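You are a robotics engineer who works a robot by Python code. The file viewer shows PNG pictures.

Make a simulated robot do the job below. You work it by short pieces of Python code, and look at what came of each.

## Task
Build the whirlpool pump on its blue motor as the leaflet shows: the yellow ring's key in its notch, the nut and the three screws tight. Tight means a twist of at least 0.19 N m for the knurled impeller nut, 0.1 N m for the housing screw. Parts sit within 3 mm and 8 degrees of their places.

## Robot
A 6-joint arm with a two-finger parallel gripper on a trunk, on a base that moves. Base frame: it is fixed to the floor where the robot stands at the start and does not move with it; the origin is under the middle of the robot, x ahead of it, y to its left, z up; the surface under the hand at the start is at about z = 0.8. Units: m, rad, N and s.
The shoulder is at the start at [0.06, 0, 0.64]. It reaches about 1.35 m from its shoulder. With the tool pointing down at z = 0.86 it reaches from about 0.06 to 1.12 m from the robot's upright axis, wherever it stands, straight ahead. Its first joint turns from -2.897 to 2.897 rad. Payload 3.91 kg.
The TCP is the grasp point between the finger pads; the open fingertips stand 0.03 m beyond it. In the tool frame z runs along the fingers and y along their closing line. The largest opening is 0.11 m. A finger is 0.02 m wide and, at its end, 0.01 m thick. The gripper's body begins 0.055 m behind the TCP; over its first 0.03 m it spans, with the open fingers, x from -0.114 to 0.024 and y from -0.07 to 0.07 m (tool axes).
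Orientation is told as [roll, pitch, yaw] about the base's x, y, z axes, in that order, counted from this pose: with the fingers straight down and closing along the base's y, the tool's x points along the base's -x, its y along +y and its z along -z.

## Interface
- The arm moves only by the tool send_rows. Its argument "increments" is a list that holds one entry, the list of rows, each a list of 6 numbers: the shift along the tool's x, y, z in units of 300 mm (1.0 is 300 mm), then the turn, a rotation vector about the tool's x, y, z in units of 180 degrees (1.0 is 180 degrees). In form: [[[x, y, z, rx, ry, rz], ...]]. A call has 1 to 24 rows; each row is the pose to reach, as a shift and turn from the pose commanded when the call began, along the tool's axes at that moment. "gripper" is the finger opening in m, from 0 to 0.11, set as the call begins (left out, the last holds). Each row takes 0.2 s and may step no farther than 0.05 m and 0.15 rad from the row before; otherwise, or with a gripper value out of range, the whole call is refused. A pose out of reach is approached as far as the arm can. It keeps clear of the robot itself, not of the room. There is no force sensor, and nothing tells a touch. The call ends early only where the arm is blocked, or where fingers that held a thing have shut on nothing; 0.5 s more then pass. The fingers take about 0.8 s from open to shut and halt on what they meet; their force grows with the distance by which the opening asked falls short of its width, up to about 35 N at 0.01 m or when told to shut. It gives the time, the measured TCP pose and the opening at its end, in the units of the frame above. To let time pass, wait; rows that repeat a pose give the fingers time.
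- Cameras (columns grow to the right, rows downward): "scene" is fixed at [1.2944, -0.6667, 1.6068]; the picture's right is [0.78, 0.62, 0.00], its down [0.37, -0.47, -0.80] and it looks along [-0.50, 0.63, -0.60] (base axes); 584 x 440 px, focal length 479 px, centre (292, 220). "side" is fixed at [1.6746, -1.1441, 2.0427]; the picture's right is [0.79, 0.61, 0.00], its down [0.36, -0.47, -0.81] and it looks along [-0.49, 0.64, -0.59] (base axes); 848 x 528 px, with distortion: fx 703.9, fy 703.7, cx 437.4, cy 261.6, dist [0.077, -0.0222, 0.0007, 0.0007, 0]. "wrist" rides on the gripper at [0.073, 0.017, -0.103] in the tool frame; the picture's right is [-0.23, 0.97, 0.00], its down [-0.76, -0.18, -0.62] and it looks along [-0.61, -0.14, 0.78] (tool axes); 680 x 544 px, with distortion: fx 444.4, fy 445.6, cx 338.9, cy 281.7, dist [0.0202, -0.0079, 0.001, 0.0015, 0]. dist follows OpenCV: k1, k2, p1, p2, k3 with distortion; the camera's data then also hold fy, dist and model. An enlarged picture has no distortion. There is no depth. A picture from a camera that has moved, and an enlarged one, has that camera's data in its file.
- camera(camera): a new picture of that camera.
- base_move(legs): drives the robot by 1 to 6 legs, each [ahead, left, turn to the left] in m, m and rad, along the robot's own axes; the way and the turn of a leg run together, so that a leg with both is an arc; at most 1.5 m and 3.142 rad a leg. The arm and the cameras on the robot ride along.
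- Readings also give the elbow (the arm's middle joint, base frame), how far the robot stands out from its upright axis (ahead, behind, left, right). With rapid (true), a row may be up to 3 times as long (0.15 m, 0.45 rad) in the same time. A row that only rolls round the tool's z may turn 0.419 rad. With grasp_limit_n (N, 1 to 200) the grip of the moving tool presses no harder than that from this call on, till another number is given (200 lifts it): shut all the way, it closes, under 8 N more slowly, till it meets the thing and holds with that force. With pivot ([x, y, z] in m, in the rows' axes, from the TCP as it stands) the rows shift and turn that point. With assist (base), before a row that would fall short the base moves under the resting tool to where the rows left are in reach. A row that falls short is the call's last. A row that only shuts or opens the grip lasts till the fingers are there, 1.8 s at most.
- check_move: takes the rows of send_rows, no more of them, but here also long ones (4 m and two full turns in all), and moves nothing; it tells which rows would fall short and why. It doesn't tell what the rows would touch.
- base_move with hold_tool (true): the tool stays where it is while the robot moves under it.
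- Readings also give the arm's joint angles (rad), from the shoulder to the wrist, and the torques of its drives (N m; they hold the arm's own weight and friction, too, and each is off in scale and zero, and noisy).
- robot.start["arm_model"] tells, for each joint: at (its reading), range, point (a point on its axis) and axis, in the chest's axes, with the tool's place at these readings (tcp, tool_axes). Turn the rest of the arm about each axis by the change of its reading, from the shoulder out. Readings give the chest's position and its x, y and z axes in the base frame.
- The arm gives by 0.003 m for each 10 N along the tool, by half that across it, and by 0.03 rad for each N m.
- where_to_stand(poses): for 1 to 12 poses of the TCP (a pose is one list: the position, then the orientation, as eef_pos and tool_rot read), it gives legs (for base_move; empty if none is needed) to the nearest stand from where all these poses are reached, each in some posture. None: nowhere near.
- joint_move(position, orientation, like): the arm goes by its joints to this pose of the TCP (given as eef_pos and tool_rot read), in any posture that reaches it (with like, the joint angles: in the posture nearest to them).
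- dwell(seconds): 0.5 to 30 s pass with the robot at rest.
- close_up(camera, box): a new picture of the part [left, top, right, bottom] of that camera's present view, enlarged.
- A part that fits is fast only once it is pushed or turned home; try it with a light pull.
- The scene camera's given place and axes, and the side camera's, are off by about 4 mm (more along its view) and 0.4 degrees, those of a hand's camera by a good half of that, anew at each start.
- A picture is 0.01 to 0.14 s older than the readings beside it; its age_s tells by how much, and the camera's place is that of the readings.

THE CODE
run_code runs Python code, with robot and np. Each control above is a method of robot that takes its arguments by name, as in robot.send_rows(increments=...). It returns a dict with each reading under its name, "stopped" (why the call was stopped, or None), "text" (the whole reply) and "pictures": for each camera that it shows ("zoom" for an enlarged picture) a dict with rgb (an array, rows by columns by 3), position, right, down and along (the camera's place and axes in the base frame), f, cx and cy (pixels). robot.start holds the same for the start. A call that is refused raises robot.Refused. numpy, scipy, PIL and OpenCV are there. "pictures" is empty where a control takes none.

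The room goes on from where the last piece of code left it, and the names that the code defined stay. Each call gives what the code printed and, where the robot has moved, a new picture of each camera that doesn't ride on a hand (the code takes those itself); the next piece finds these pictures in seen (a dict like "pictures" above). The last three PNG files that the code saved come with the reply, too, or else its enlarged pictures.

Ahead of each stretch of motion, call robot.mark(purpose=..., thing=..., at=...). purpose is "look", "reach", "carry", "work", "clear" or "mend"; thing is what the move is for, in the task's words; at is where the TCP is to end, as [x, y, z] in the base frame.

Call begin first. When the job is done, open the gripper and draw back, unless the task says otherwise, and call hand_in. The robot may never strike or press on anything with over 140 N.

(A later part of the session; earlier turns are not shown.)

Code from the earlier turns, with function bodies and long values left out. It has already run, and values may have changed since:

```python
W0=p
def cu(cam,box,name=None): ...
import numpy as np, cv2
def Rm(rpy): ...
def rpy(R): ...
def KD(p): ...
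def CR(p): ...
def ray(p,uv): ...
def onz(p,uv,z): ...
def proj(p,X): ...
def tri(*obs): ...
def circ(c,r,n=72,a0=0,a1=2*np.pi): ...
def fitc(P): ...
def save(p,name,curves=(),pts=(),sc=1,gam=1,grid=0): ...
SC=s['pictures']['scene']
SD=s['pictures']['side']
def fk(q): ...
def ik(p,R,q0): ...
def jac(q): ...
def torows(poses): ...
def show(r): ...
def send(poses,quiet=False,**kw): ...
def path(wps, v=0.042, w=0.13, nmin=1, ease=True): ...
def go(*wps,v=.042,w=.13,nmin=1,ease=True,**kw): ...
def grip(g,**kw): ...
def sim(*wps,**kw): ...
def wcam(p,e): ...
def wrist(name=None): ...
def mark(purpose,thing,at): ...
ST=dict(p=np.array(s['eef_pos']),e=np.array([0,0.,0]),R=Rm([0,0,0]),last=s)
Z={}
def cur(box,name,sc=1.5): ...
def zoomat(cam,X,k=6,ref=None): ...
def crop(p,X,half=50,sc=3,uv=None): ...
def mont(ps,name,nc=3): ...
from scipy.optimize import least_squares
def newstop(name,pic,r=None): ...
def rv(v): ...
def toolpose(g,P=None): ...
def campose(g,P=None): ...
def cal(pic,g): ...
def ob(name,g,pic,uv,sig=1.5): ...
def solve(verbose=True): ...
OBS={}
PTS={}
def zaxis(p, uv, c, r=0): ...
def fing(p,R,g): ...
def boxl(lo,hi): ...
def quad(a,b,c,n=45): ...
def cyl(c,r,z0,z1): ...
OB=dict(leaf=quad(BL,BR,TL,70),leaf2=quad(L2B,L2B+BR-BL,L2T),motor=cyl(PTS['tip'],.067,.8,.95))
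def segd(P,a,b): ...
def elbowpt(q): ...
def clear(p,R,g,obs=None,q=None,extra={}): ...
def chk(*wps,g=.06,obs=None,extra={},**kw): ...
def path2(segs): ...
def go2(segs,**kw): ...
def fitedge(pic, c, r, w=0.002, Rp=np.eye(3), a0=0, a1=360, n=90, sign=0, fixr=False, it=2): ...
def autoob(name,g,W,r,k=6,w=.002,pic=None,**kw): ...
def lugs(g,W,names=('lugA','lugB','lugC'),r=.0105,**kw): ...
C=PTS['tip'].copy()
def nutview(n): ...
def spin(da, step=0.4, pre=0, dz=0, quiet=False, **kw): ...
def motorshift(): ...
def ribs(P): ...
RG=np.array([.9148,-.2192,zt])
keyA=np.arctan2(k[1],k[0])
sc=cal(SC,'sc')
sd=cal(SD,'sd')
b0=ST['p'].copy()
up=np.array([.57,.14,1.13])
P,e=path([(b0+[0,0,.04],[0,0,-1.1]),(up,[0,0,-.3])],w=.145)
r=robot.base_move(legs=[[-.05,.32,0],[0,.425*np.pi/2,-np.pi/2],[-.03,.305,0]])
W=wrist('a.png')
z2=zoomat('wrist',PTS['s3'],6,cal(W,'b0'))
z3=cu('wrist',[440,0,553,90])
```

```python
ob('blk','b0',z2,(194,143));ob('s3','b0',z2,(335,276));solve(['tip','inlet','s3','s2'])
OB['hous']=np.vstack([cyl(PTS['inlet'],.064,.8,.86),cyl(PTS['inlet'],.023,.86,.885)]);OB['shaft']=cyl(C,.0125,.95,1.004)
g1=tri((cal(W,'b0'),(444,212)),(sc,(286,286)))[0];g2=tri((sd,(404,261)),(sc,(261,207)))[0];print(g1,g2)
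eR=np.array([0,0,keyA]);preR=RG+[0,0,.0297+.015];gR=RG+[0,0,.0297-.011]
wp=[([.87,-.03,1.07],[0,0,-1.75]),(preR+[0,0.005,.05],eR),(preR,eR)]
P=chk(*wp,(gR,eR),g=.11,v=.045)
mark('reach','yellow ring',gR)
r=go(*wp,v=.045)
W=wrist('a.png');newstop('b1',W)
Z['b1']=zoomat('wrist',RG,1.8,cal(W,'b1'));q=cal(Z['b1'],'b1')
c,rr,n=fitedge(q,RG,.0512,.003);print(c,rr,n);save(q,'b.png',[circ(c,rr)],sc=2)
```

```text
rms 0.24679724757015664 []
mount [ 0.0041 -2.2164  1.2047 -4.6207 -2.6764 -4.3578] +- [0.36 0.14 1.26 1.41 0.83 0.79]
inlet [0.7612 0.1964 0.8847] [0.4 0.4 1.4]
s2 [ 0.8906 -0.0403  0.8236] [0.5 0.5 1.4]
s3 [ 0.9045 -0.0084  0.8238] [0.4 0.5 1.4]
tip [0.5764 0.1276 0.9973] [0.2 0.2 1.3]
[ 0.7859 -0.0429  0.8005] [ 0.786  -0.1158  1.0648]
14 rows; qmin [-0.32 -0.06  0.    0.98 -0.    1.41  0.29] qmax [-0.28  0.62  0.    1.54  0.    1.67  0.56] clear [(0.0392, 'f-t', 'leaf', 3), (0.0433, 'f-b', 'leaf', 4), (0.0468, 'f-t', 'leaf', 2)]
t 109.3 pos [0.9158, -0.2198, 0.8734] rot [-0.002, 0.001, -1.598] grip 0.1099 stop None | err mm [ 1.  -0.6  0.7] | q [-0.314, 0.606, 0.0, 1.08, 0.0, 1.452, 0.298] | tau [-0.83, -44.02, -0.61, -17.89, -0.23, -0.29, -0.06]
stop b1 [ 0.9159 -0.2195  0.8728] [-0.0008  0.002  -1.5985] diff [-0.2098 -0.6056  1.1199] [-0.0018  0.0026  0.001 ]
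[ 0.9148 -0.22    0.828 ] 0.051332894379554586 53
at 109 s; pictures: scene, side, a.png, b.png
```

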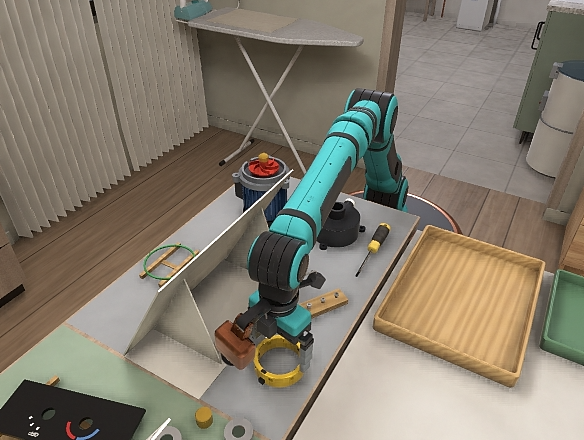

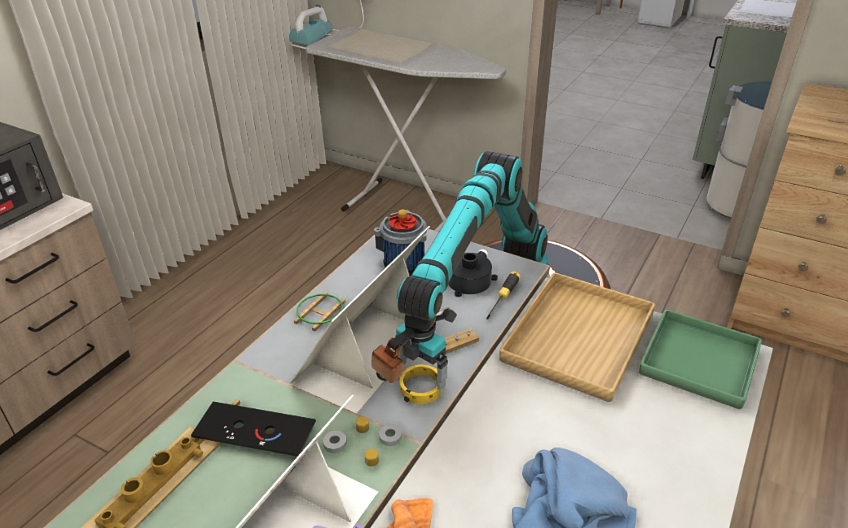

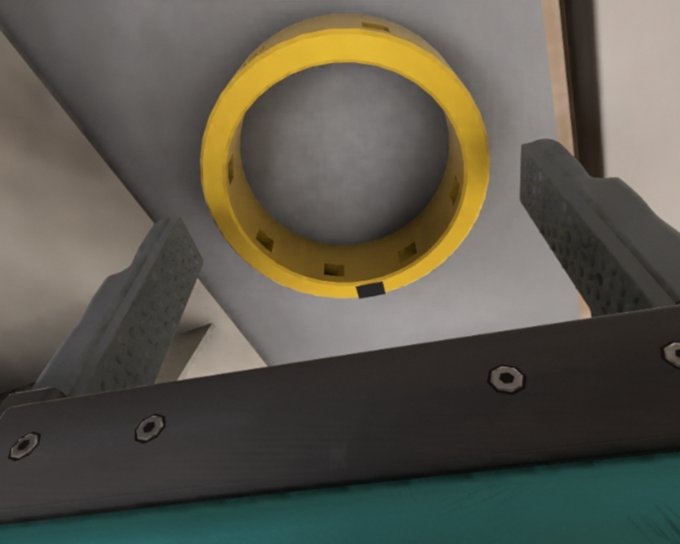

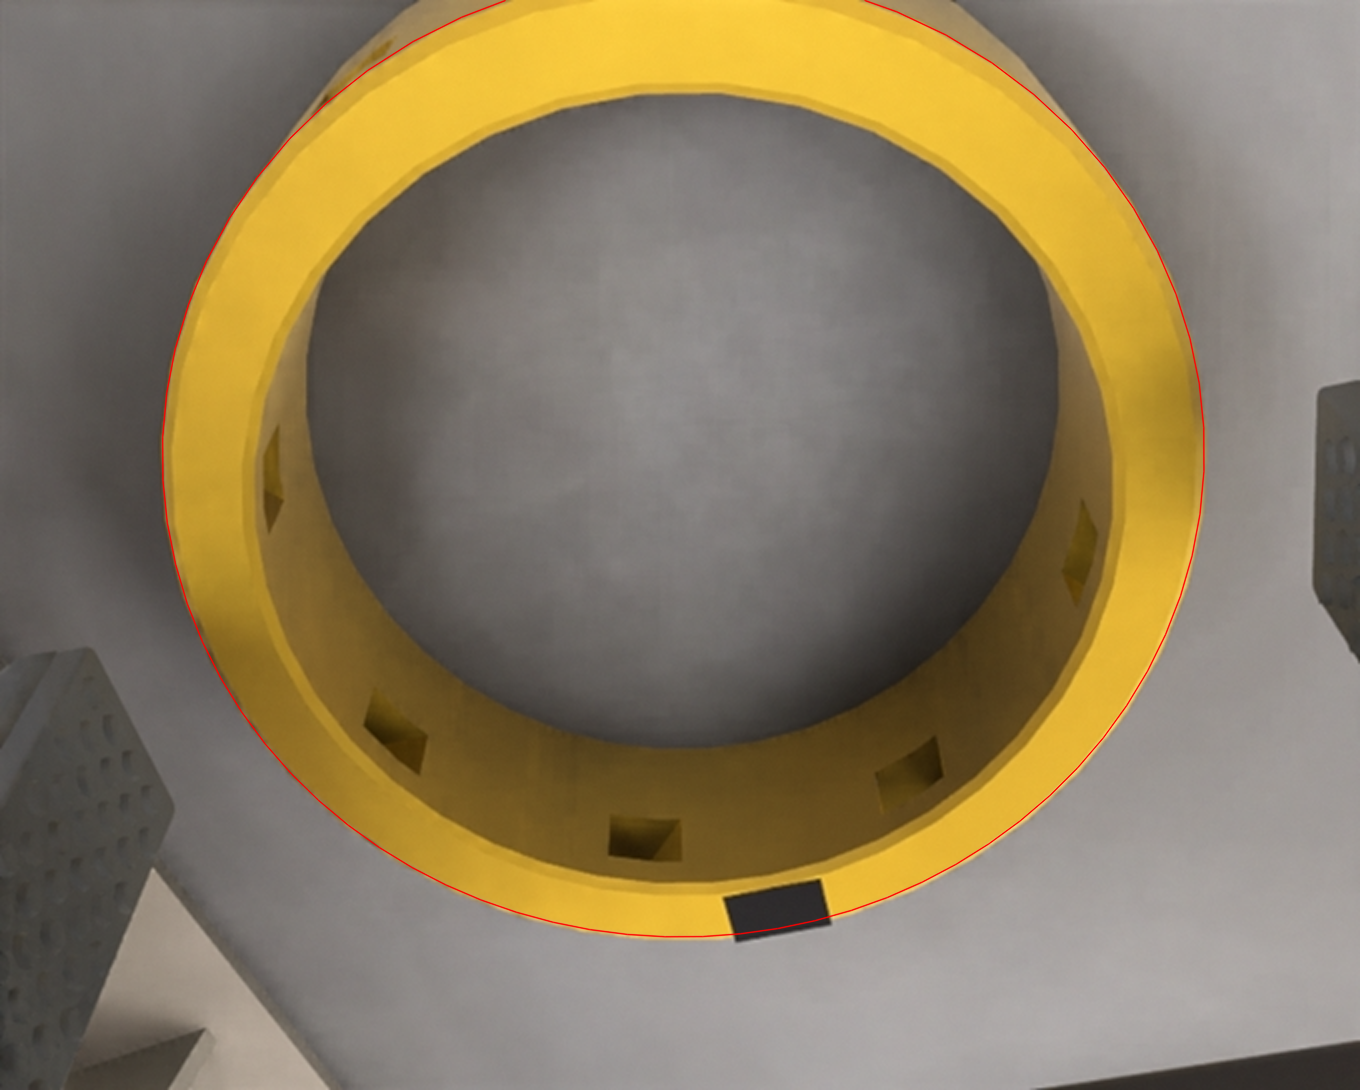

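```python
gR=np.r_[c[:2]-[.0005,0],.828+.0297-.011]
r=go((gR,eR),v=.012)
W=wrist();newstop('b2',W);c2,rr,n=fitedge(cal(W,'b2'),c,.0512,.003);print(c2,rr,n)
if n>35 and np.linalg.norm(c2-c)<.003:
    r=grip(0.)
W=wrist('a.png');newstop('b3',W);p,R=toolpose('b3')
Z['b3']=cu('wrist',[140,20,560,356]);q=cal(Z['b3'],'tool')
hR,rr,n=fitedge(q,R.T@(c-p),.0512,.002);print(hR,rr,n);save(q,'b.png',[circ(hR,rr)],sc=2)
```

```text
t 111.5 pos [0.913, -0.2224, 0.8495] rot [-0.002, 0.001, -1.598] grip 0.1099 stop None | err mm [-1.3 -2.4  2.8] | q [-0.311, 0.611, 0.0, 1.114, 0.0, 1.412, 0.297] | tau [-0.1, -45.46, -0.78, -17.67, -0.21, -0.23, -0.08]
stop b2 [ 0.914  -0.2216  0.8487] [-0.0013  0.0014 -1.5986] diff [-1.9727 -1.608   1.5262] [-0.0008  0.0014  0.0013]
[ 0.9143 -0.2197  0.828 ] 0.051296177124924694 49
t 112.6 pos [0.9132, -0.2225, 0.849] rot [-0.001, 0.002, -1.596] grip 0.1012 stop None | err mm [-1.1 -2.5  2.3] | q [-0.312, 0.613, 0.0, 1.114, -0.002, 1.412, 0.293] | tau [-0.38, -45.93, -0.58, -17.83, -0.18, -0.23, -0.07]
stop b3 [ 0.9142 -0.2217  0.8483] [-0.0014  0.0022 -1.5955] diff [-1.954  -1.6892  1.4464] [-0.0005 -0.0009 -0.001 ]
[0.0009 0.     0.0203] 0.05151468120688526 55
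at 113 s; pictures: scene, side, a.png, b.png
```

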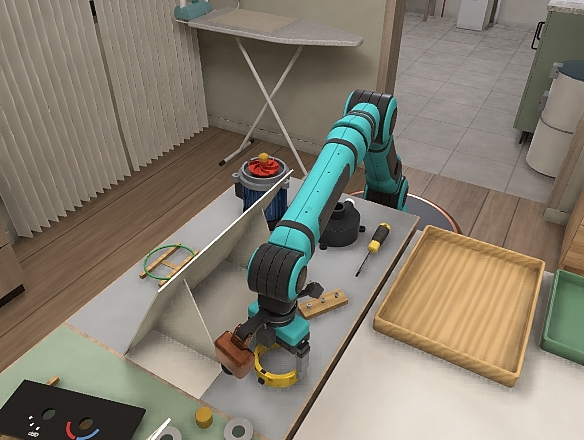

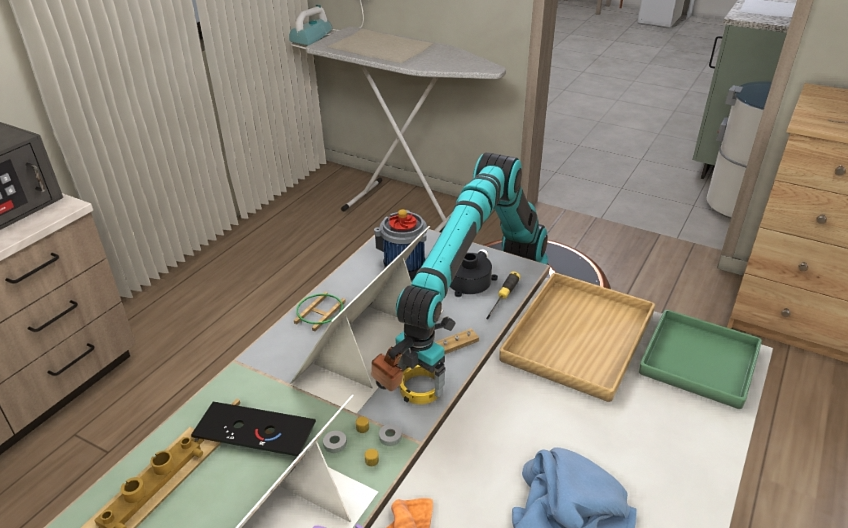

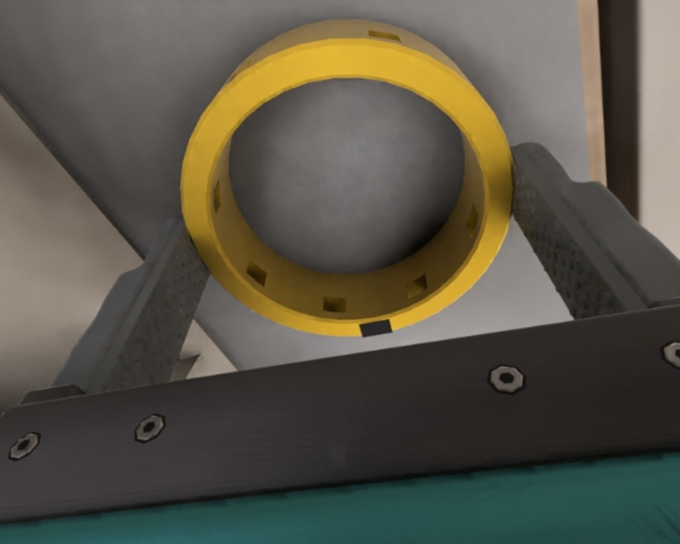

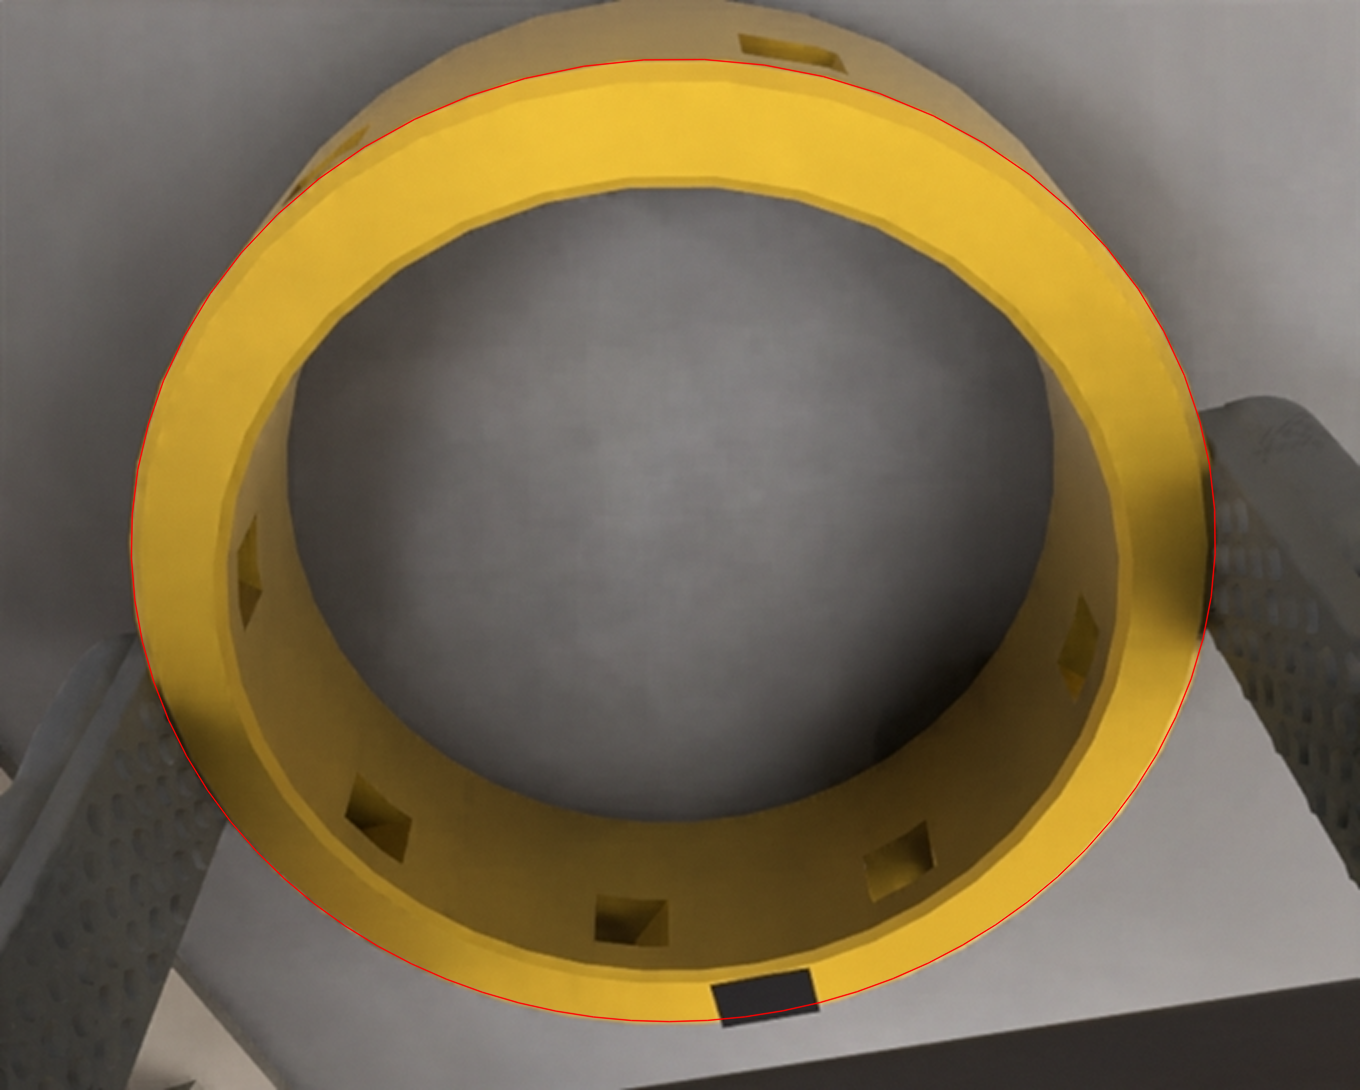

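```python
k=onz(q,(765.5/2,998/2),hR[2]-.001)-hR;kT=np.arctan2(k[1],-k[0]);print('key in tool',np.degrees(kT))
C=PTS['tip'].copy();nm=(PTS['n1']+PTS['n2'])/2-C;lb=C-PTS['lugB'];print(np.degrees(np.arctan2(nm[1],nm[0])),np.degrees(np.arctan2(lb[1],lb[0])))
notchA=np.arctan2(lb[1],lb[0])-2*np.pi
eP=np.array([0,0,notchA-kT]);RP=Rm(eP);OFF=np.array([0,-.001,.001])
pre=np.r_[C[:2],.9632+.008+.028]-RP@hR-OFF;b0=ST['p'].copy()
wp=[(b0+[0,.003,.05],eR),([.90,-.02,1.03],[0,0,-1.65]),([.78,.16,1.11],[0,0,-2.3]),(pre+[.012,.004,.07],eP+[0,0,.05]),(pre+[0,0,.025],eP),(pre,eP)]
P=chk(*wp,g=.102,extra=dict(ring=([-.058,-.052,.02],[.052,.052,.049])),v=.02,obs=['leaf','hous'])
print([(np.round(p[2]-.049,3),np.round(np.hypot(*(p-C)[:2]),3)) for p,R in P[-12:]])
```

```text
key in tool 0.9026778619330771
177.64863936770936 177.85667874521414
42 rows; qmin [-0.37 -0.12  0.    1.03 -0.    1.42  0.29] qmax [0.13 0.61 0.   1.75 0.   1.63 1.46] clear [(0.0448, 'ring', 'leaf', 28), (0.0499, 'ring', 'leaf', 29), (0.05, 'ring', 'leaf', 21)]
[(np.float64(1.059), np.float64(0.138)), (np.float64(1.057), np.float64(0.119)), (np.float64(1.056), np.float64(0.099)), (np.float64(1.054), np.float64(0.079)), (np.float64(1.051), np.float64(0.06)), (np.float64(1.048), np.float64(0.04)), (np.float64(1.043), np.float64(0.021)), (np.float64(1.031), np.float64(0.007)), (np.float64(1.012), np.float64(0.002)), (np.float64(0.992), np.float64(0.001)), (np.float64(0.977), np.float64(0.001)), (np.float64(0.969), np.float64(0.001))]
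at 113 s; pictures: none, as the robot has not moved
```

```python
mark('carry','yellow ring',pre-[0,0,.02])
r=go2([(wp[:-1],.045),(wp[-1:],.012)])
W=wrist('a.png');newstop('b4',W);lugs('b4',W)
Z['b4']=cu('wrist',[140,0,560,336]);q=cal(Z['b4'],'tool')
hR,rr,n=fitedge(q,hR,.0515,.002);print(hR,rr,n)
q=cal(Z['b4'],'b4');print(fitedge(q,np.r_[C[:2],.9965],.0119,.002),C)
p,R=toolpose('b4');print(p+R@hR-C,p-ST['p'],rpy(R),eP+[0,0,2*np.pi])
save(q,'b.png',[circ(p+R@hR,rr),circ(np.r_[C[:2],.9965],.0119),circ(np.r_[C[:2],.9632],.0575)],sc=2)
Z['scb4']=zoomat('scene',C-[0,0,.02]);save(cal(Z['scb4'],'sc'),'c.png',[circ(p+R@hR,rr)],sc=2)
```

```text
t 119.3 pos [0.5758, 0.1271, 1.0186] rot [0.0, 0.0, 3.089] grip 0.1012 stop None | err mm [ 0.3 -1.6  0.1] | q [0.122, -0.07, 0.0, 1.74, 0.0, 1.468, 1.457] | tau [-0.62, -15.78, -0.73, -18.15, -0.26, -0.07, -0.06]
stop b4 [0.5763 0.1275 1.0178] [ 0.0006 -0.      3.0895] diff [-1.063  -0.7209  1.6167] [ 0.0012 -0.0001 -0.0009]
lugA b4 shift mm [-0.57 -0.23  0.  ] r 9.42 n 27
lugC b4 shift mm [-1.46  1.6   0.  ] r 10.8 n 24
[0.0008 0.     0.0203] 0.05160111389505538 47
(array([0.5765, 0.1278, 0.9965]), np.float64(0.012579892632579113), 64) [0.5764 0.1276 0.9973]
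[ 0.0007 -0.0002  0.0002] [ 0.0009 -0.0012 -0.0007] [ 0.0006 -0.      3.0895] [0.     0.     3.0884]
at 119 s; pictures: scene, side, a.png, b.png, c.png
```

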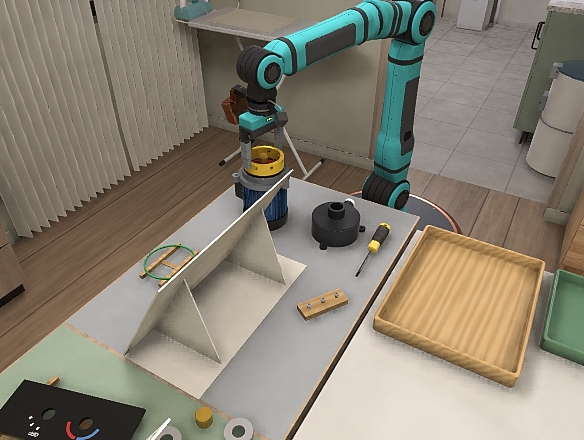

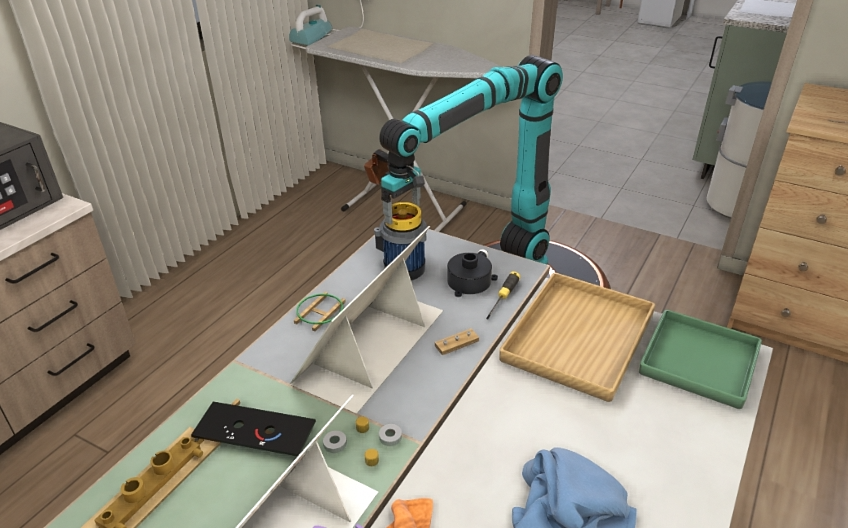

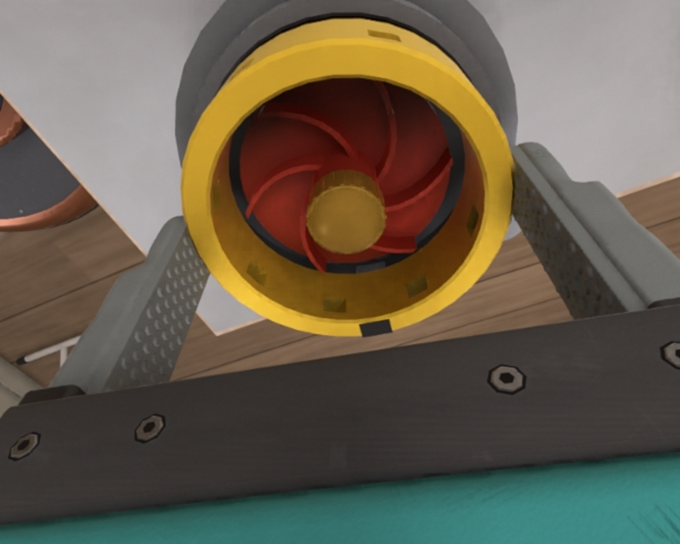

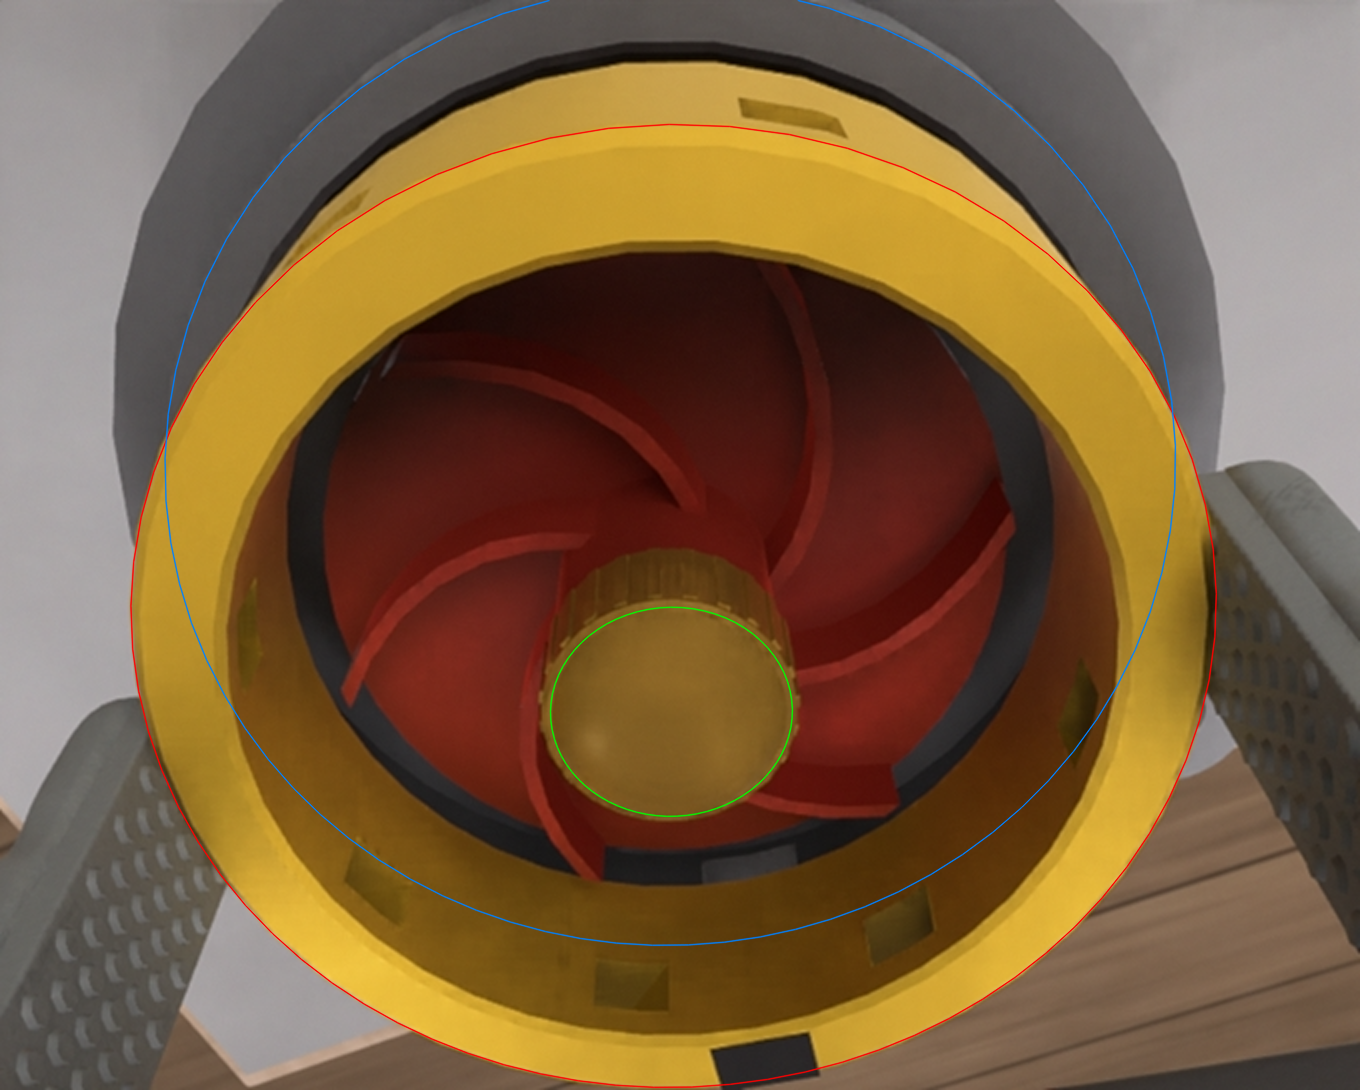

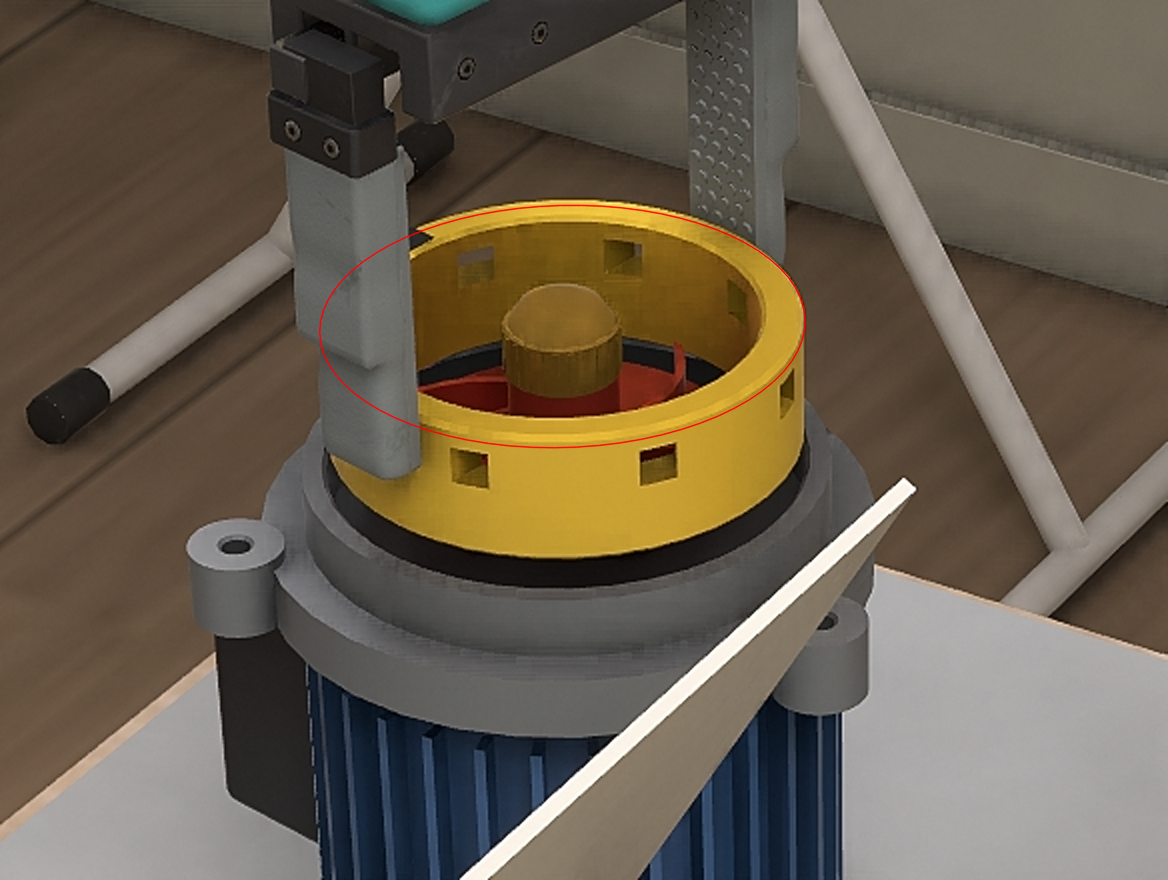

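```python
OBS.pop(('lugA','b4'),None)
k=onz(q,(748.5/2,854/2),.951)-[.5765,.1278,0];m=onz(q,(765.5/2,1063/2),(p+R@hR)[2]+.001)-(p+R@hR);print(np.degrees(np.arctan2(k[1],k[0])),np.degrees(np.arctan2(m[1],m[0])))
b=ST['p']+[-.0005,.0003,0];tg=np.r_[b[:2],.9955]
mark('work','yellow ring',tg)
r=go((b-[0,0,.003],eP),(tg,eP),v=.004)
W=wrist('a.png');newstop('b5',W);p,R=toolpose('b5');print(p+R@hR)
Z['scb5']=zoomat('scene',C-[0,0,.02]);save(cal(Z['scb5'],'sc'),'c.png',[circ(np.r_[C[:2],.9775],.0513)],sc=2)
```

```text
177.75491947128916 177.89239927500043
t 121.0 pos [0.5755, 0.1275, 0.998] rot [0.0, 0.001, 3.089] grip 0.1012 stop None | err mm [ 0.5 -1.5  2.5] | q [0.124, -0.066, 0.0, 1.775, 0.002, 1.431, 1.457] | tau [0.04, -11.59, -0.74, -14.6, -0.29, -0.57, -0.03]
stop b5 [0.5752 0.1274 0.9976] [-0.0004  0.0007  3.0895] diff [0.6799 0.1819 0.817 ] [-0.0008 -0.0005 -0.0011]
[0.5759 0.1274 0.9773]
at 121 s; pictures: scene, side, a.png, c.png
```

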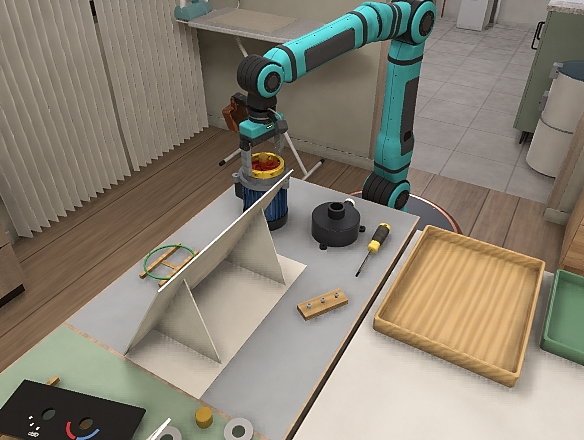

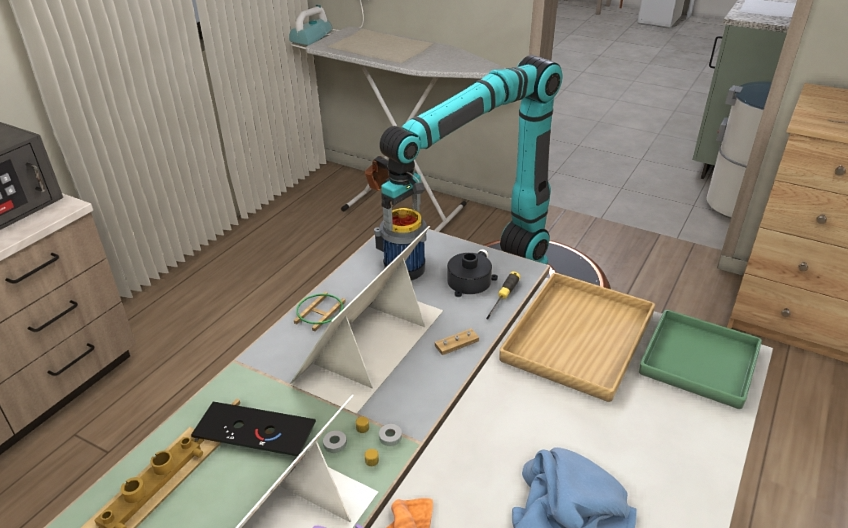

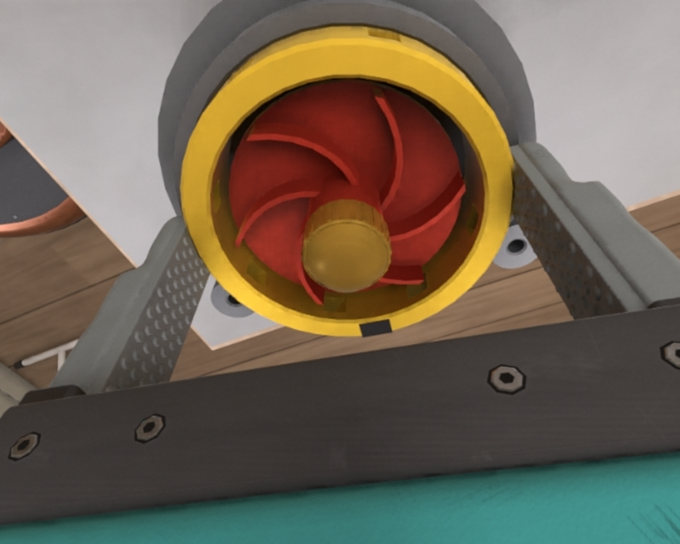

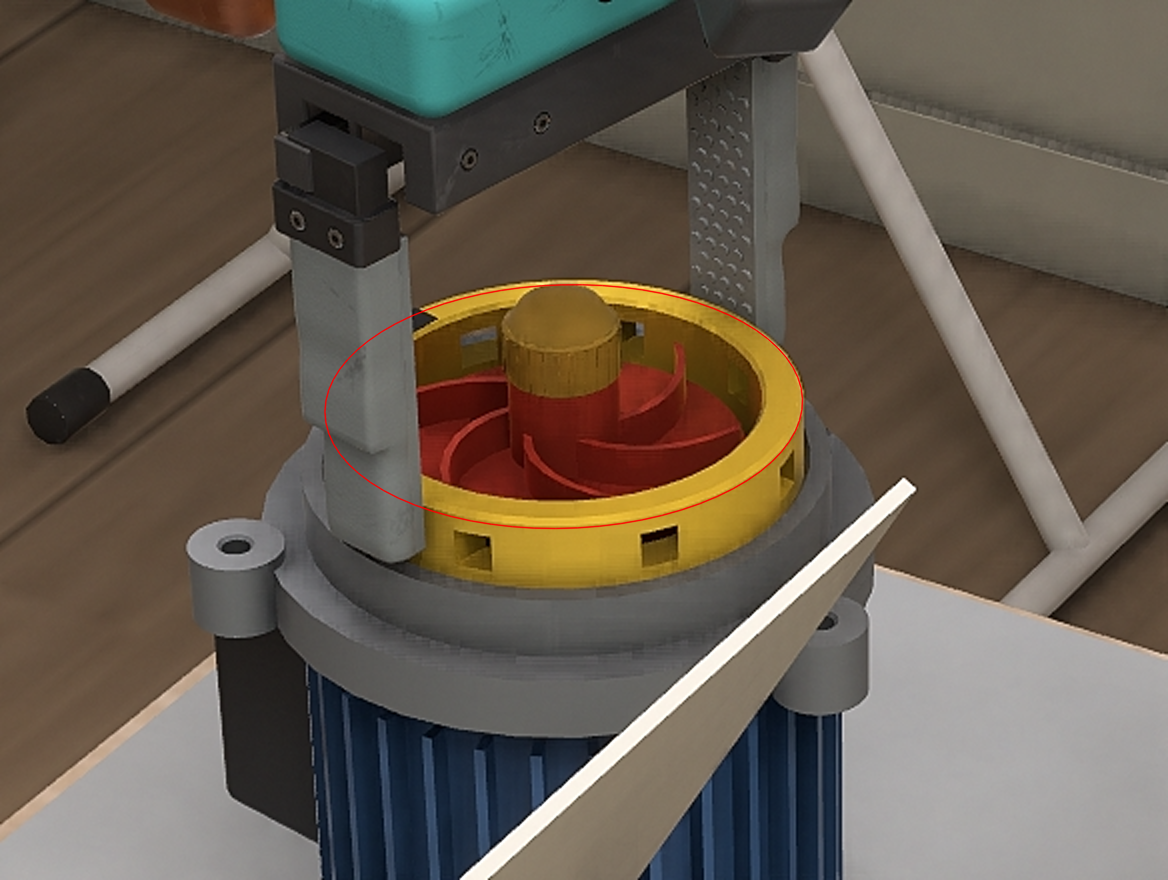

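```python
O=np.array([.51,-.165,.815])
a=cal(zoomat('scene',O),'sc');b=cal(zoomat('side',O),'sd');Z['sc_or']=a;Z['sd_or']=b
save(a,'a.png',sc=2);w=cal(Z['w1_or'],'w1');save(w,'b.png')
def green(p):
    im=p['rgb'].astype(int);m=(im[...,1]-im[...,0]>28)&(im[...,1]-im[...,2]>14);v,u=np.nonzero(m);return np.c_[u+.5,v+.5]
def rays(p,uv):
    K,D=KD(p);n=cv2.undistortPoints(np.array(uv,float)[:,None],K,D)[:,0];d=np.c_[n,np.ones(len(n))]@CR(p).T;return np.array(p['position']),d/np.linalg.norm(d,axis=1)[:,None]
w0=cal(W0,'w0');g0=green(w0);g0=g0[(g0[:,1]<120)&(g0[:,0]<90)]
RS_=[rays(a,green(a)[::5]),rays(b,green(b)[::5]),rays(w,green(w)[::5]),rays(w0,g0)]
def f(x): return np.concatenate([np.linalg.norm((o+d*((x[2]-o[2])/d[:,2])[:,None])[:,:2]-x[:2],axis=1)-x[3] for o,d in RS_])
x=least_squares(f,np.r_[O,.06],loss='soft_l1',f_scale=.003).x;print(x,np.percentile(f(x),[1,5,50,95,99]));O=x[:3];rO=x[3]
```

```text
[ 0.5215 -0.1656  0.8147  0.0601] [-0.0036 -0.0028  0.      0.0028  0.0037]
at 121 s; pictures: a.png, b.png
```

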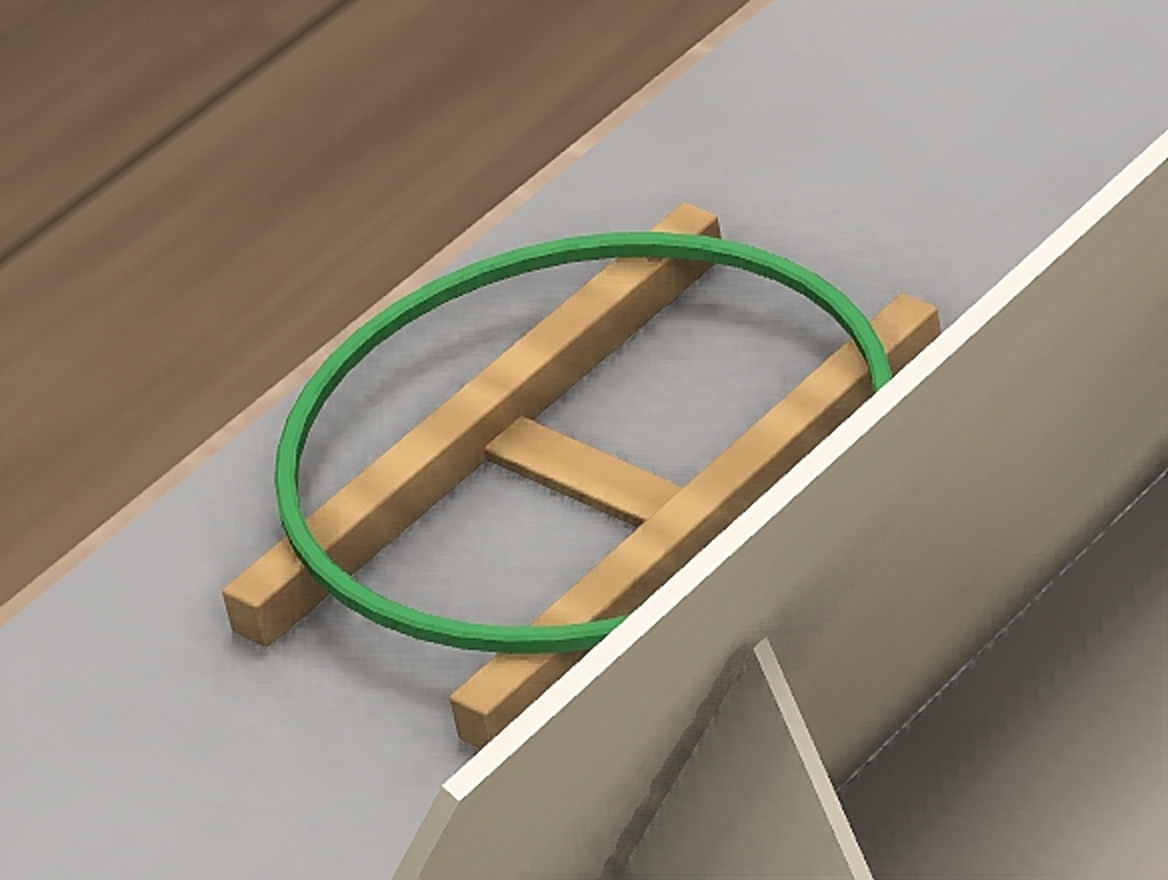

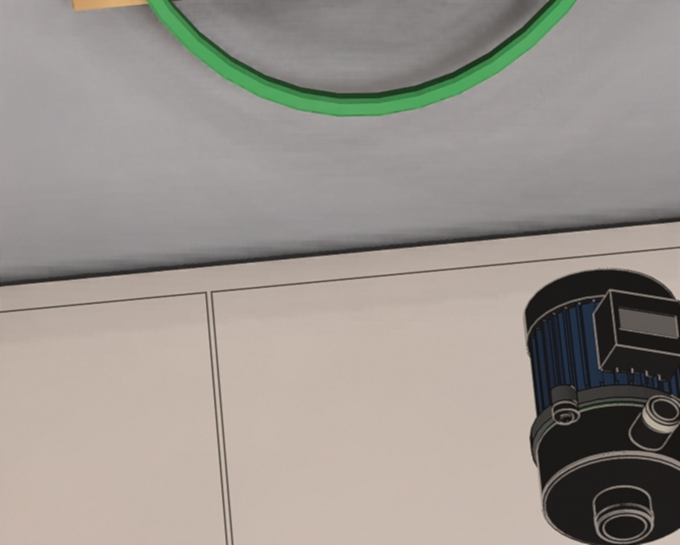

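```python
azO=np.radians(178);uO=np.array([np.cos(azO),np.sin(azO),0]);eO=np.array([0,0,azO-np.pi*1.5])
gO=O+rO*uO+[0,0,.0297-.0035];preO=gO+[0,0,.022];b0=ST['p'].copy()
OB['motor']=np.vstack([cyl(C,.067,.8,.95),cyl(C,.0513,.95,.979)])
OFF=np.array([.0003,-.0014,.0005])
mark('clear','yellow ring',b0+[0,0,.06])
r=send([(b0,ST['R']),(b0+[0,0,.012],ST['R']),(b0+[0,0,.035],ST['R']),(b0+[-.004,-.004,.058],Rm(eP+[0,0,.1]))],gripper=.11);ST['e']=eP+[0,0,.1]
Wk=wrist();newstop('b6',Wk)
wp=[([.5,.0,1.06],[0,0,-2.4]),(preO+[0,.005,.06],eO-[0,0,.1]),(preO-OFF,eO)]
P=chk(*wp,g=.06,v=.045,w=.145)
mark('reach','green O-ring',gO)
r=go(*wp,v=.045,w=.145,gripper=.02)
W=wrist('a.png');newstop('b7',W);q=cal(W,'b7')
o,d=rays(q,green(q));G=o+d*((O[2]-o[2])/d[:,2])[:,None];G=G[np.abs(np.linalg.norm(G[:,:2]-O[:2],axis=1)-rO)<.008];cc,rr,e=fitc(G);print(cc,rr,np.percentile(e,[1,50,99]),toolpose('b7')[0]-ST['p'])
Z['b7']=zoomat('wrist',O+rO*uO,3,q);save(cal(Z['b7'],'b7'),'b.png',[circ(O,rO)])
Z['scb7']=zoomat('scene',C-[0,0,.02]);save(Z['scb7'],'c.png')
```

```text
t 122.6 pos [0.5695, 0.124, 1.0526] rot [0.0, 0.0, -3.098] grip 0.1099 stop None | err mm [-1.5 -1.  -0.9] | q [0.133, -0.063, 0.0, 1.67, 0.002, 1.531, 1.351] | tau [-0.57, -15.28, -0.72, -17.86, -0.27, -0.1, -0.01]
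stop b6 [0.5703 0.1248 1.0521] [-0.0002  0.0007 -3.0977] diff [-1.5561 -1.5011  0.9914] [-0.0004  0.0013 -0.0005]
13 rows; qmin [ 0.14 -0.04  0.    1.2  -0.    1.35 -0.2 ] qmax [ 0.2   0.49  0.    1.64 -0.    1.58  1.26] clear [(0.0222, 'f-t', 'shaft', 0), (0.0297, 'f-t', 'shaft', 1), (0.0506, 'f-t', 'motor', 2)]
t 125.8 pos [0.4601, -0.1654, 0.8594] rot [0.004, 0.002, -1.602] grip 0.0196 stop None | err mm [-1.  -3.3 -3. ] | q [0.199, 0.487, 0.0, 1.3, 0.003, 1.354, -0.211] | tau [0.23, -40.18, -0.58, -17.81, -0.05, -0.28, -0.04]
stop b7 [ 0.4608 -0.1651  0.86  ] [ 0.0041  0.003  -1.6015] diff [-1.4544 -0.554  -1.2318] [-0.0021  0.0004 -0.001 ]
[ 0.5214 -0.1665] 0.06045447133914434 [-0.0027 -0.      0.0027] [-0.0003 -0.003  -0.0024]
at 126 s; pictures: scene, side, a.png, b.png, c.png
```

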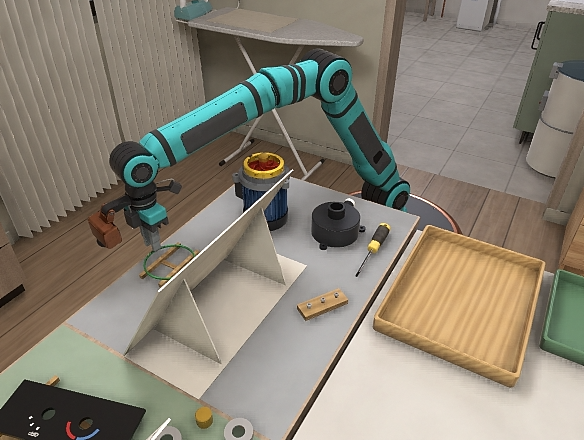

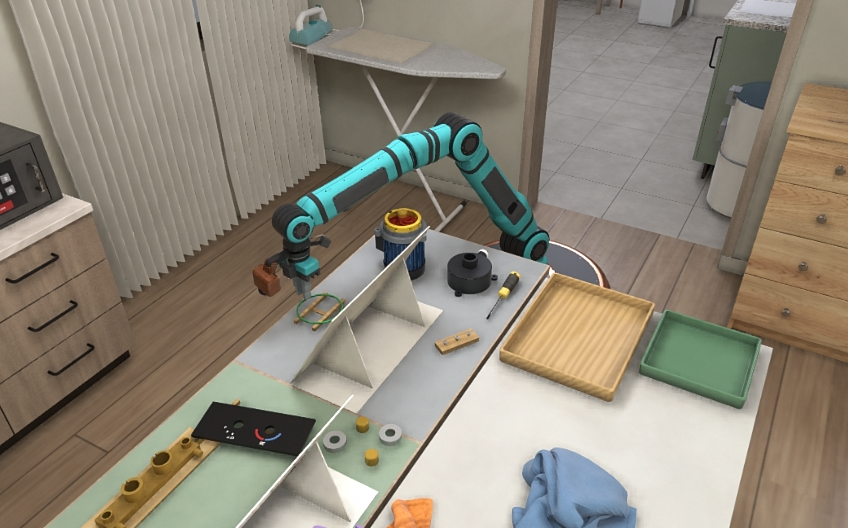

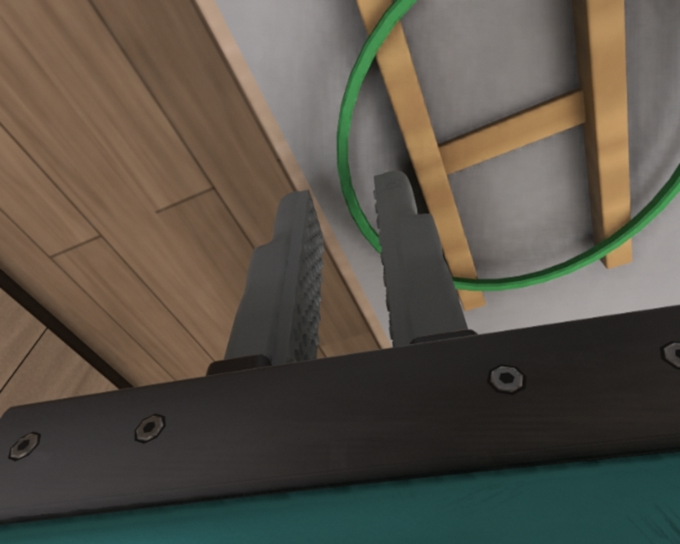

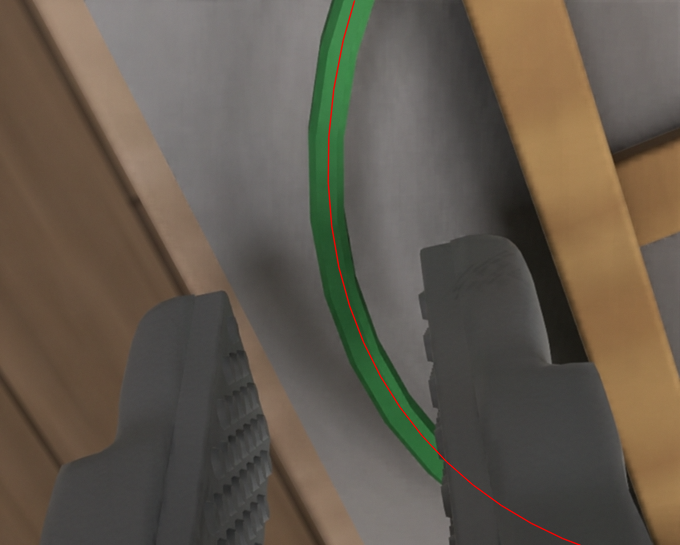

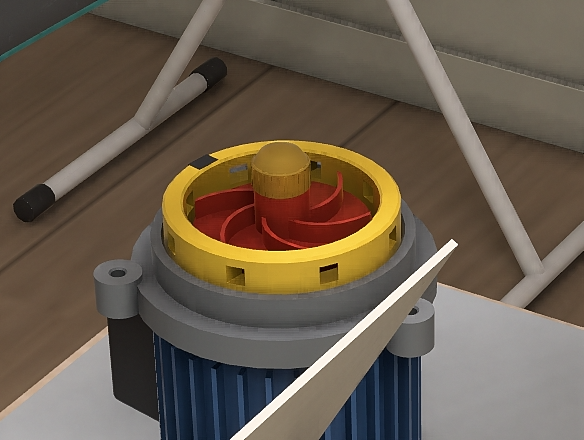

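```python
O[:2]=cc;rO=.0603;gO=O+(rO-.0004)*uO+[0,0,.0297-.0038]
r=go((gO-[0,-.0017,0],eO),v=.008,gripper=.016)
W=wrist();newstop('b8',W);q=cal(W,'b8');p,R=toolpose('b8');print(p-gO)
Z['b8']=zoomat('wrist',O+rO*uO,4,q);save(cal(Z['b8'],'b8'),'b.png',[circ(O,rO)])
a=cal(zoomat('scene',gO),'sc');save(crop(a,O+rO*uO,80,4),'c.png',fing(p,R,.016))
```

```text
t 127.1 pos [0.4604, -0.1651, 0.8383] rot [-0.001, -0.001, -1.604] grip 0.0155 stop None | err mm [-1.2 -2.4 -2.3] | q [0.197, 0.489, 0.0, 1.337, -0.002, 1.309, -0.208] | tau [-0.21, -40.5, -0.7, -17.29, -0.12, -0.31, -0.1]
stop b8 [ 0.4612 -0.1649  0.8381] [-0.0015 -0.0013 -1.6023] diff [-1.6288 -0.4781  0.4485] [ 0.0006 -0.001  -0.0034]
[-0.0004 -0.0005 -0.0025]
at 127 s; pictures: scene, side, b.png, c.png
```

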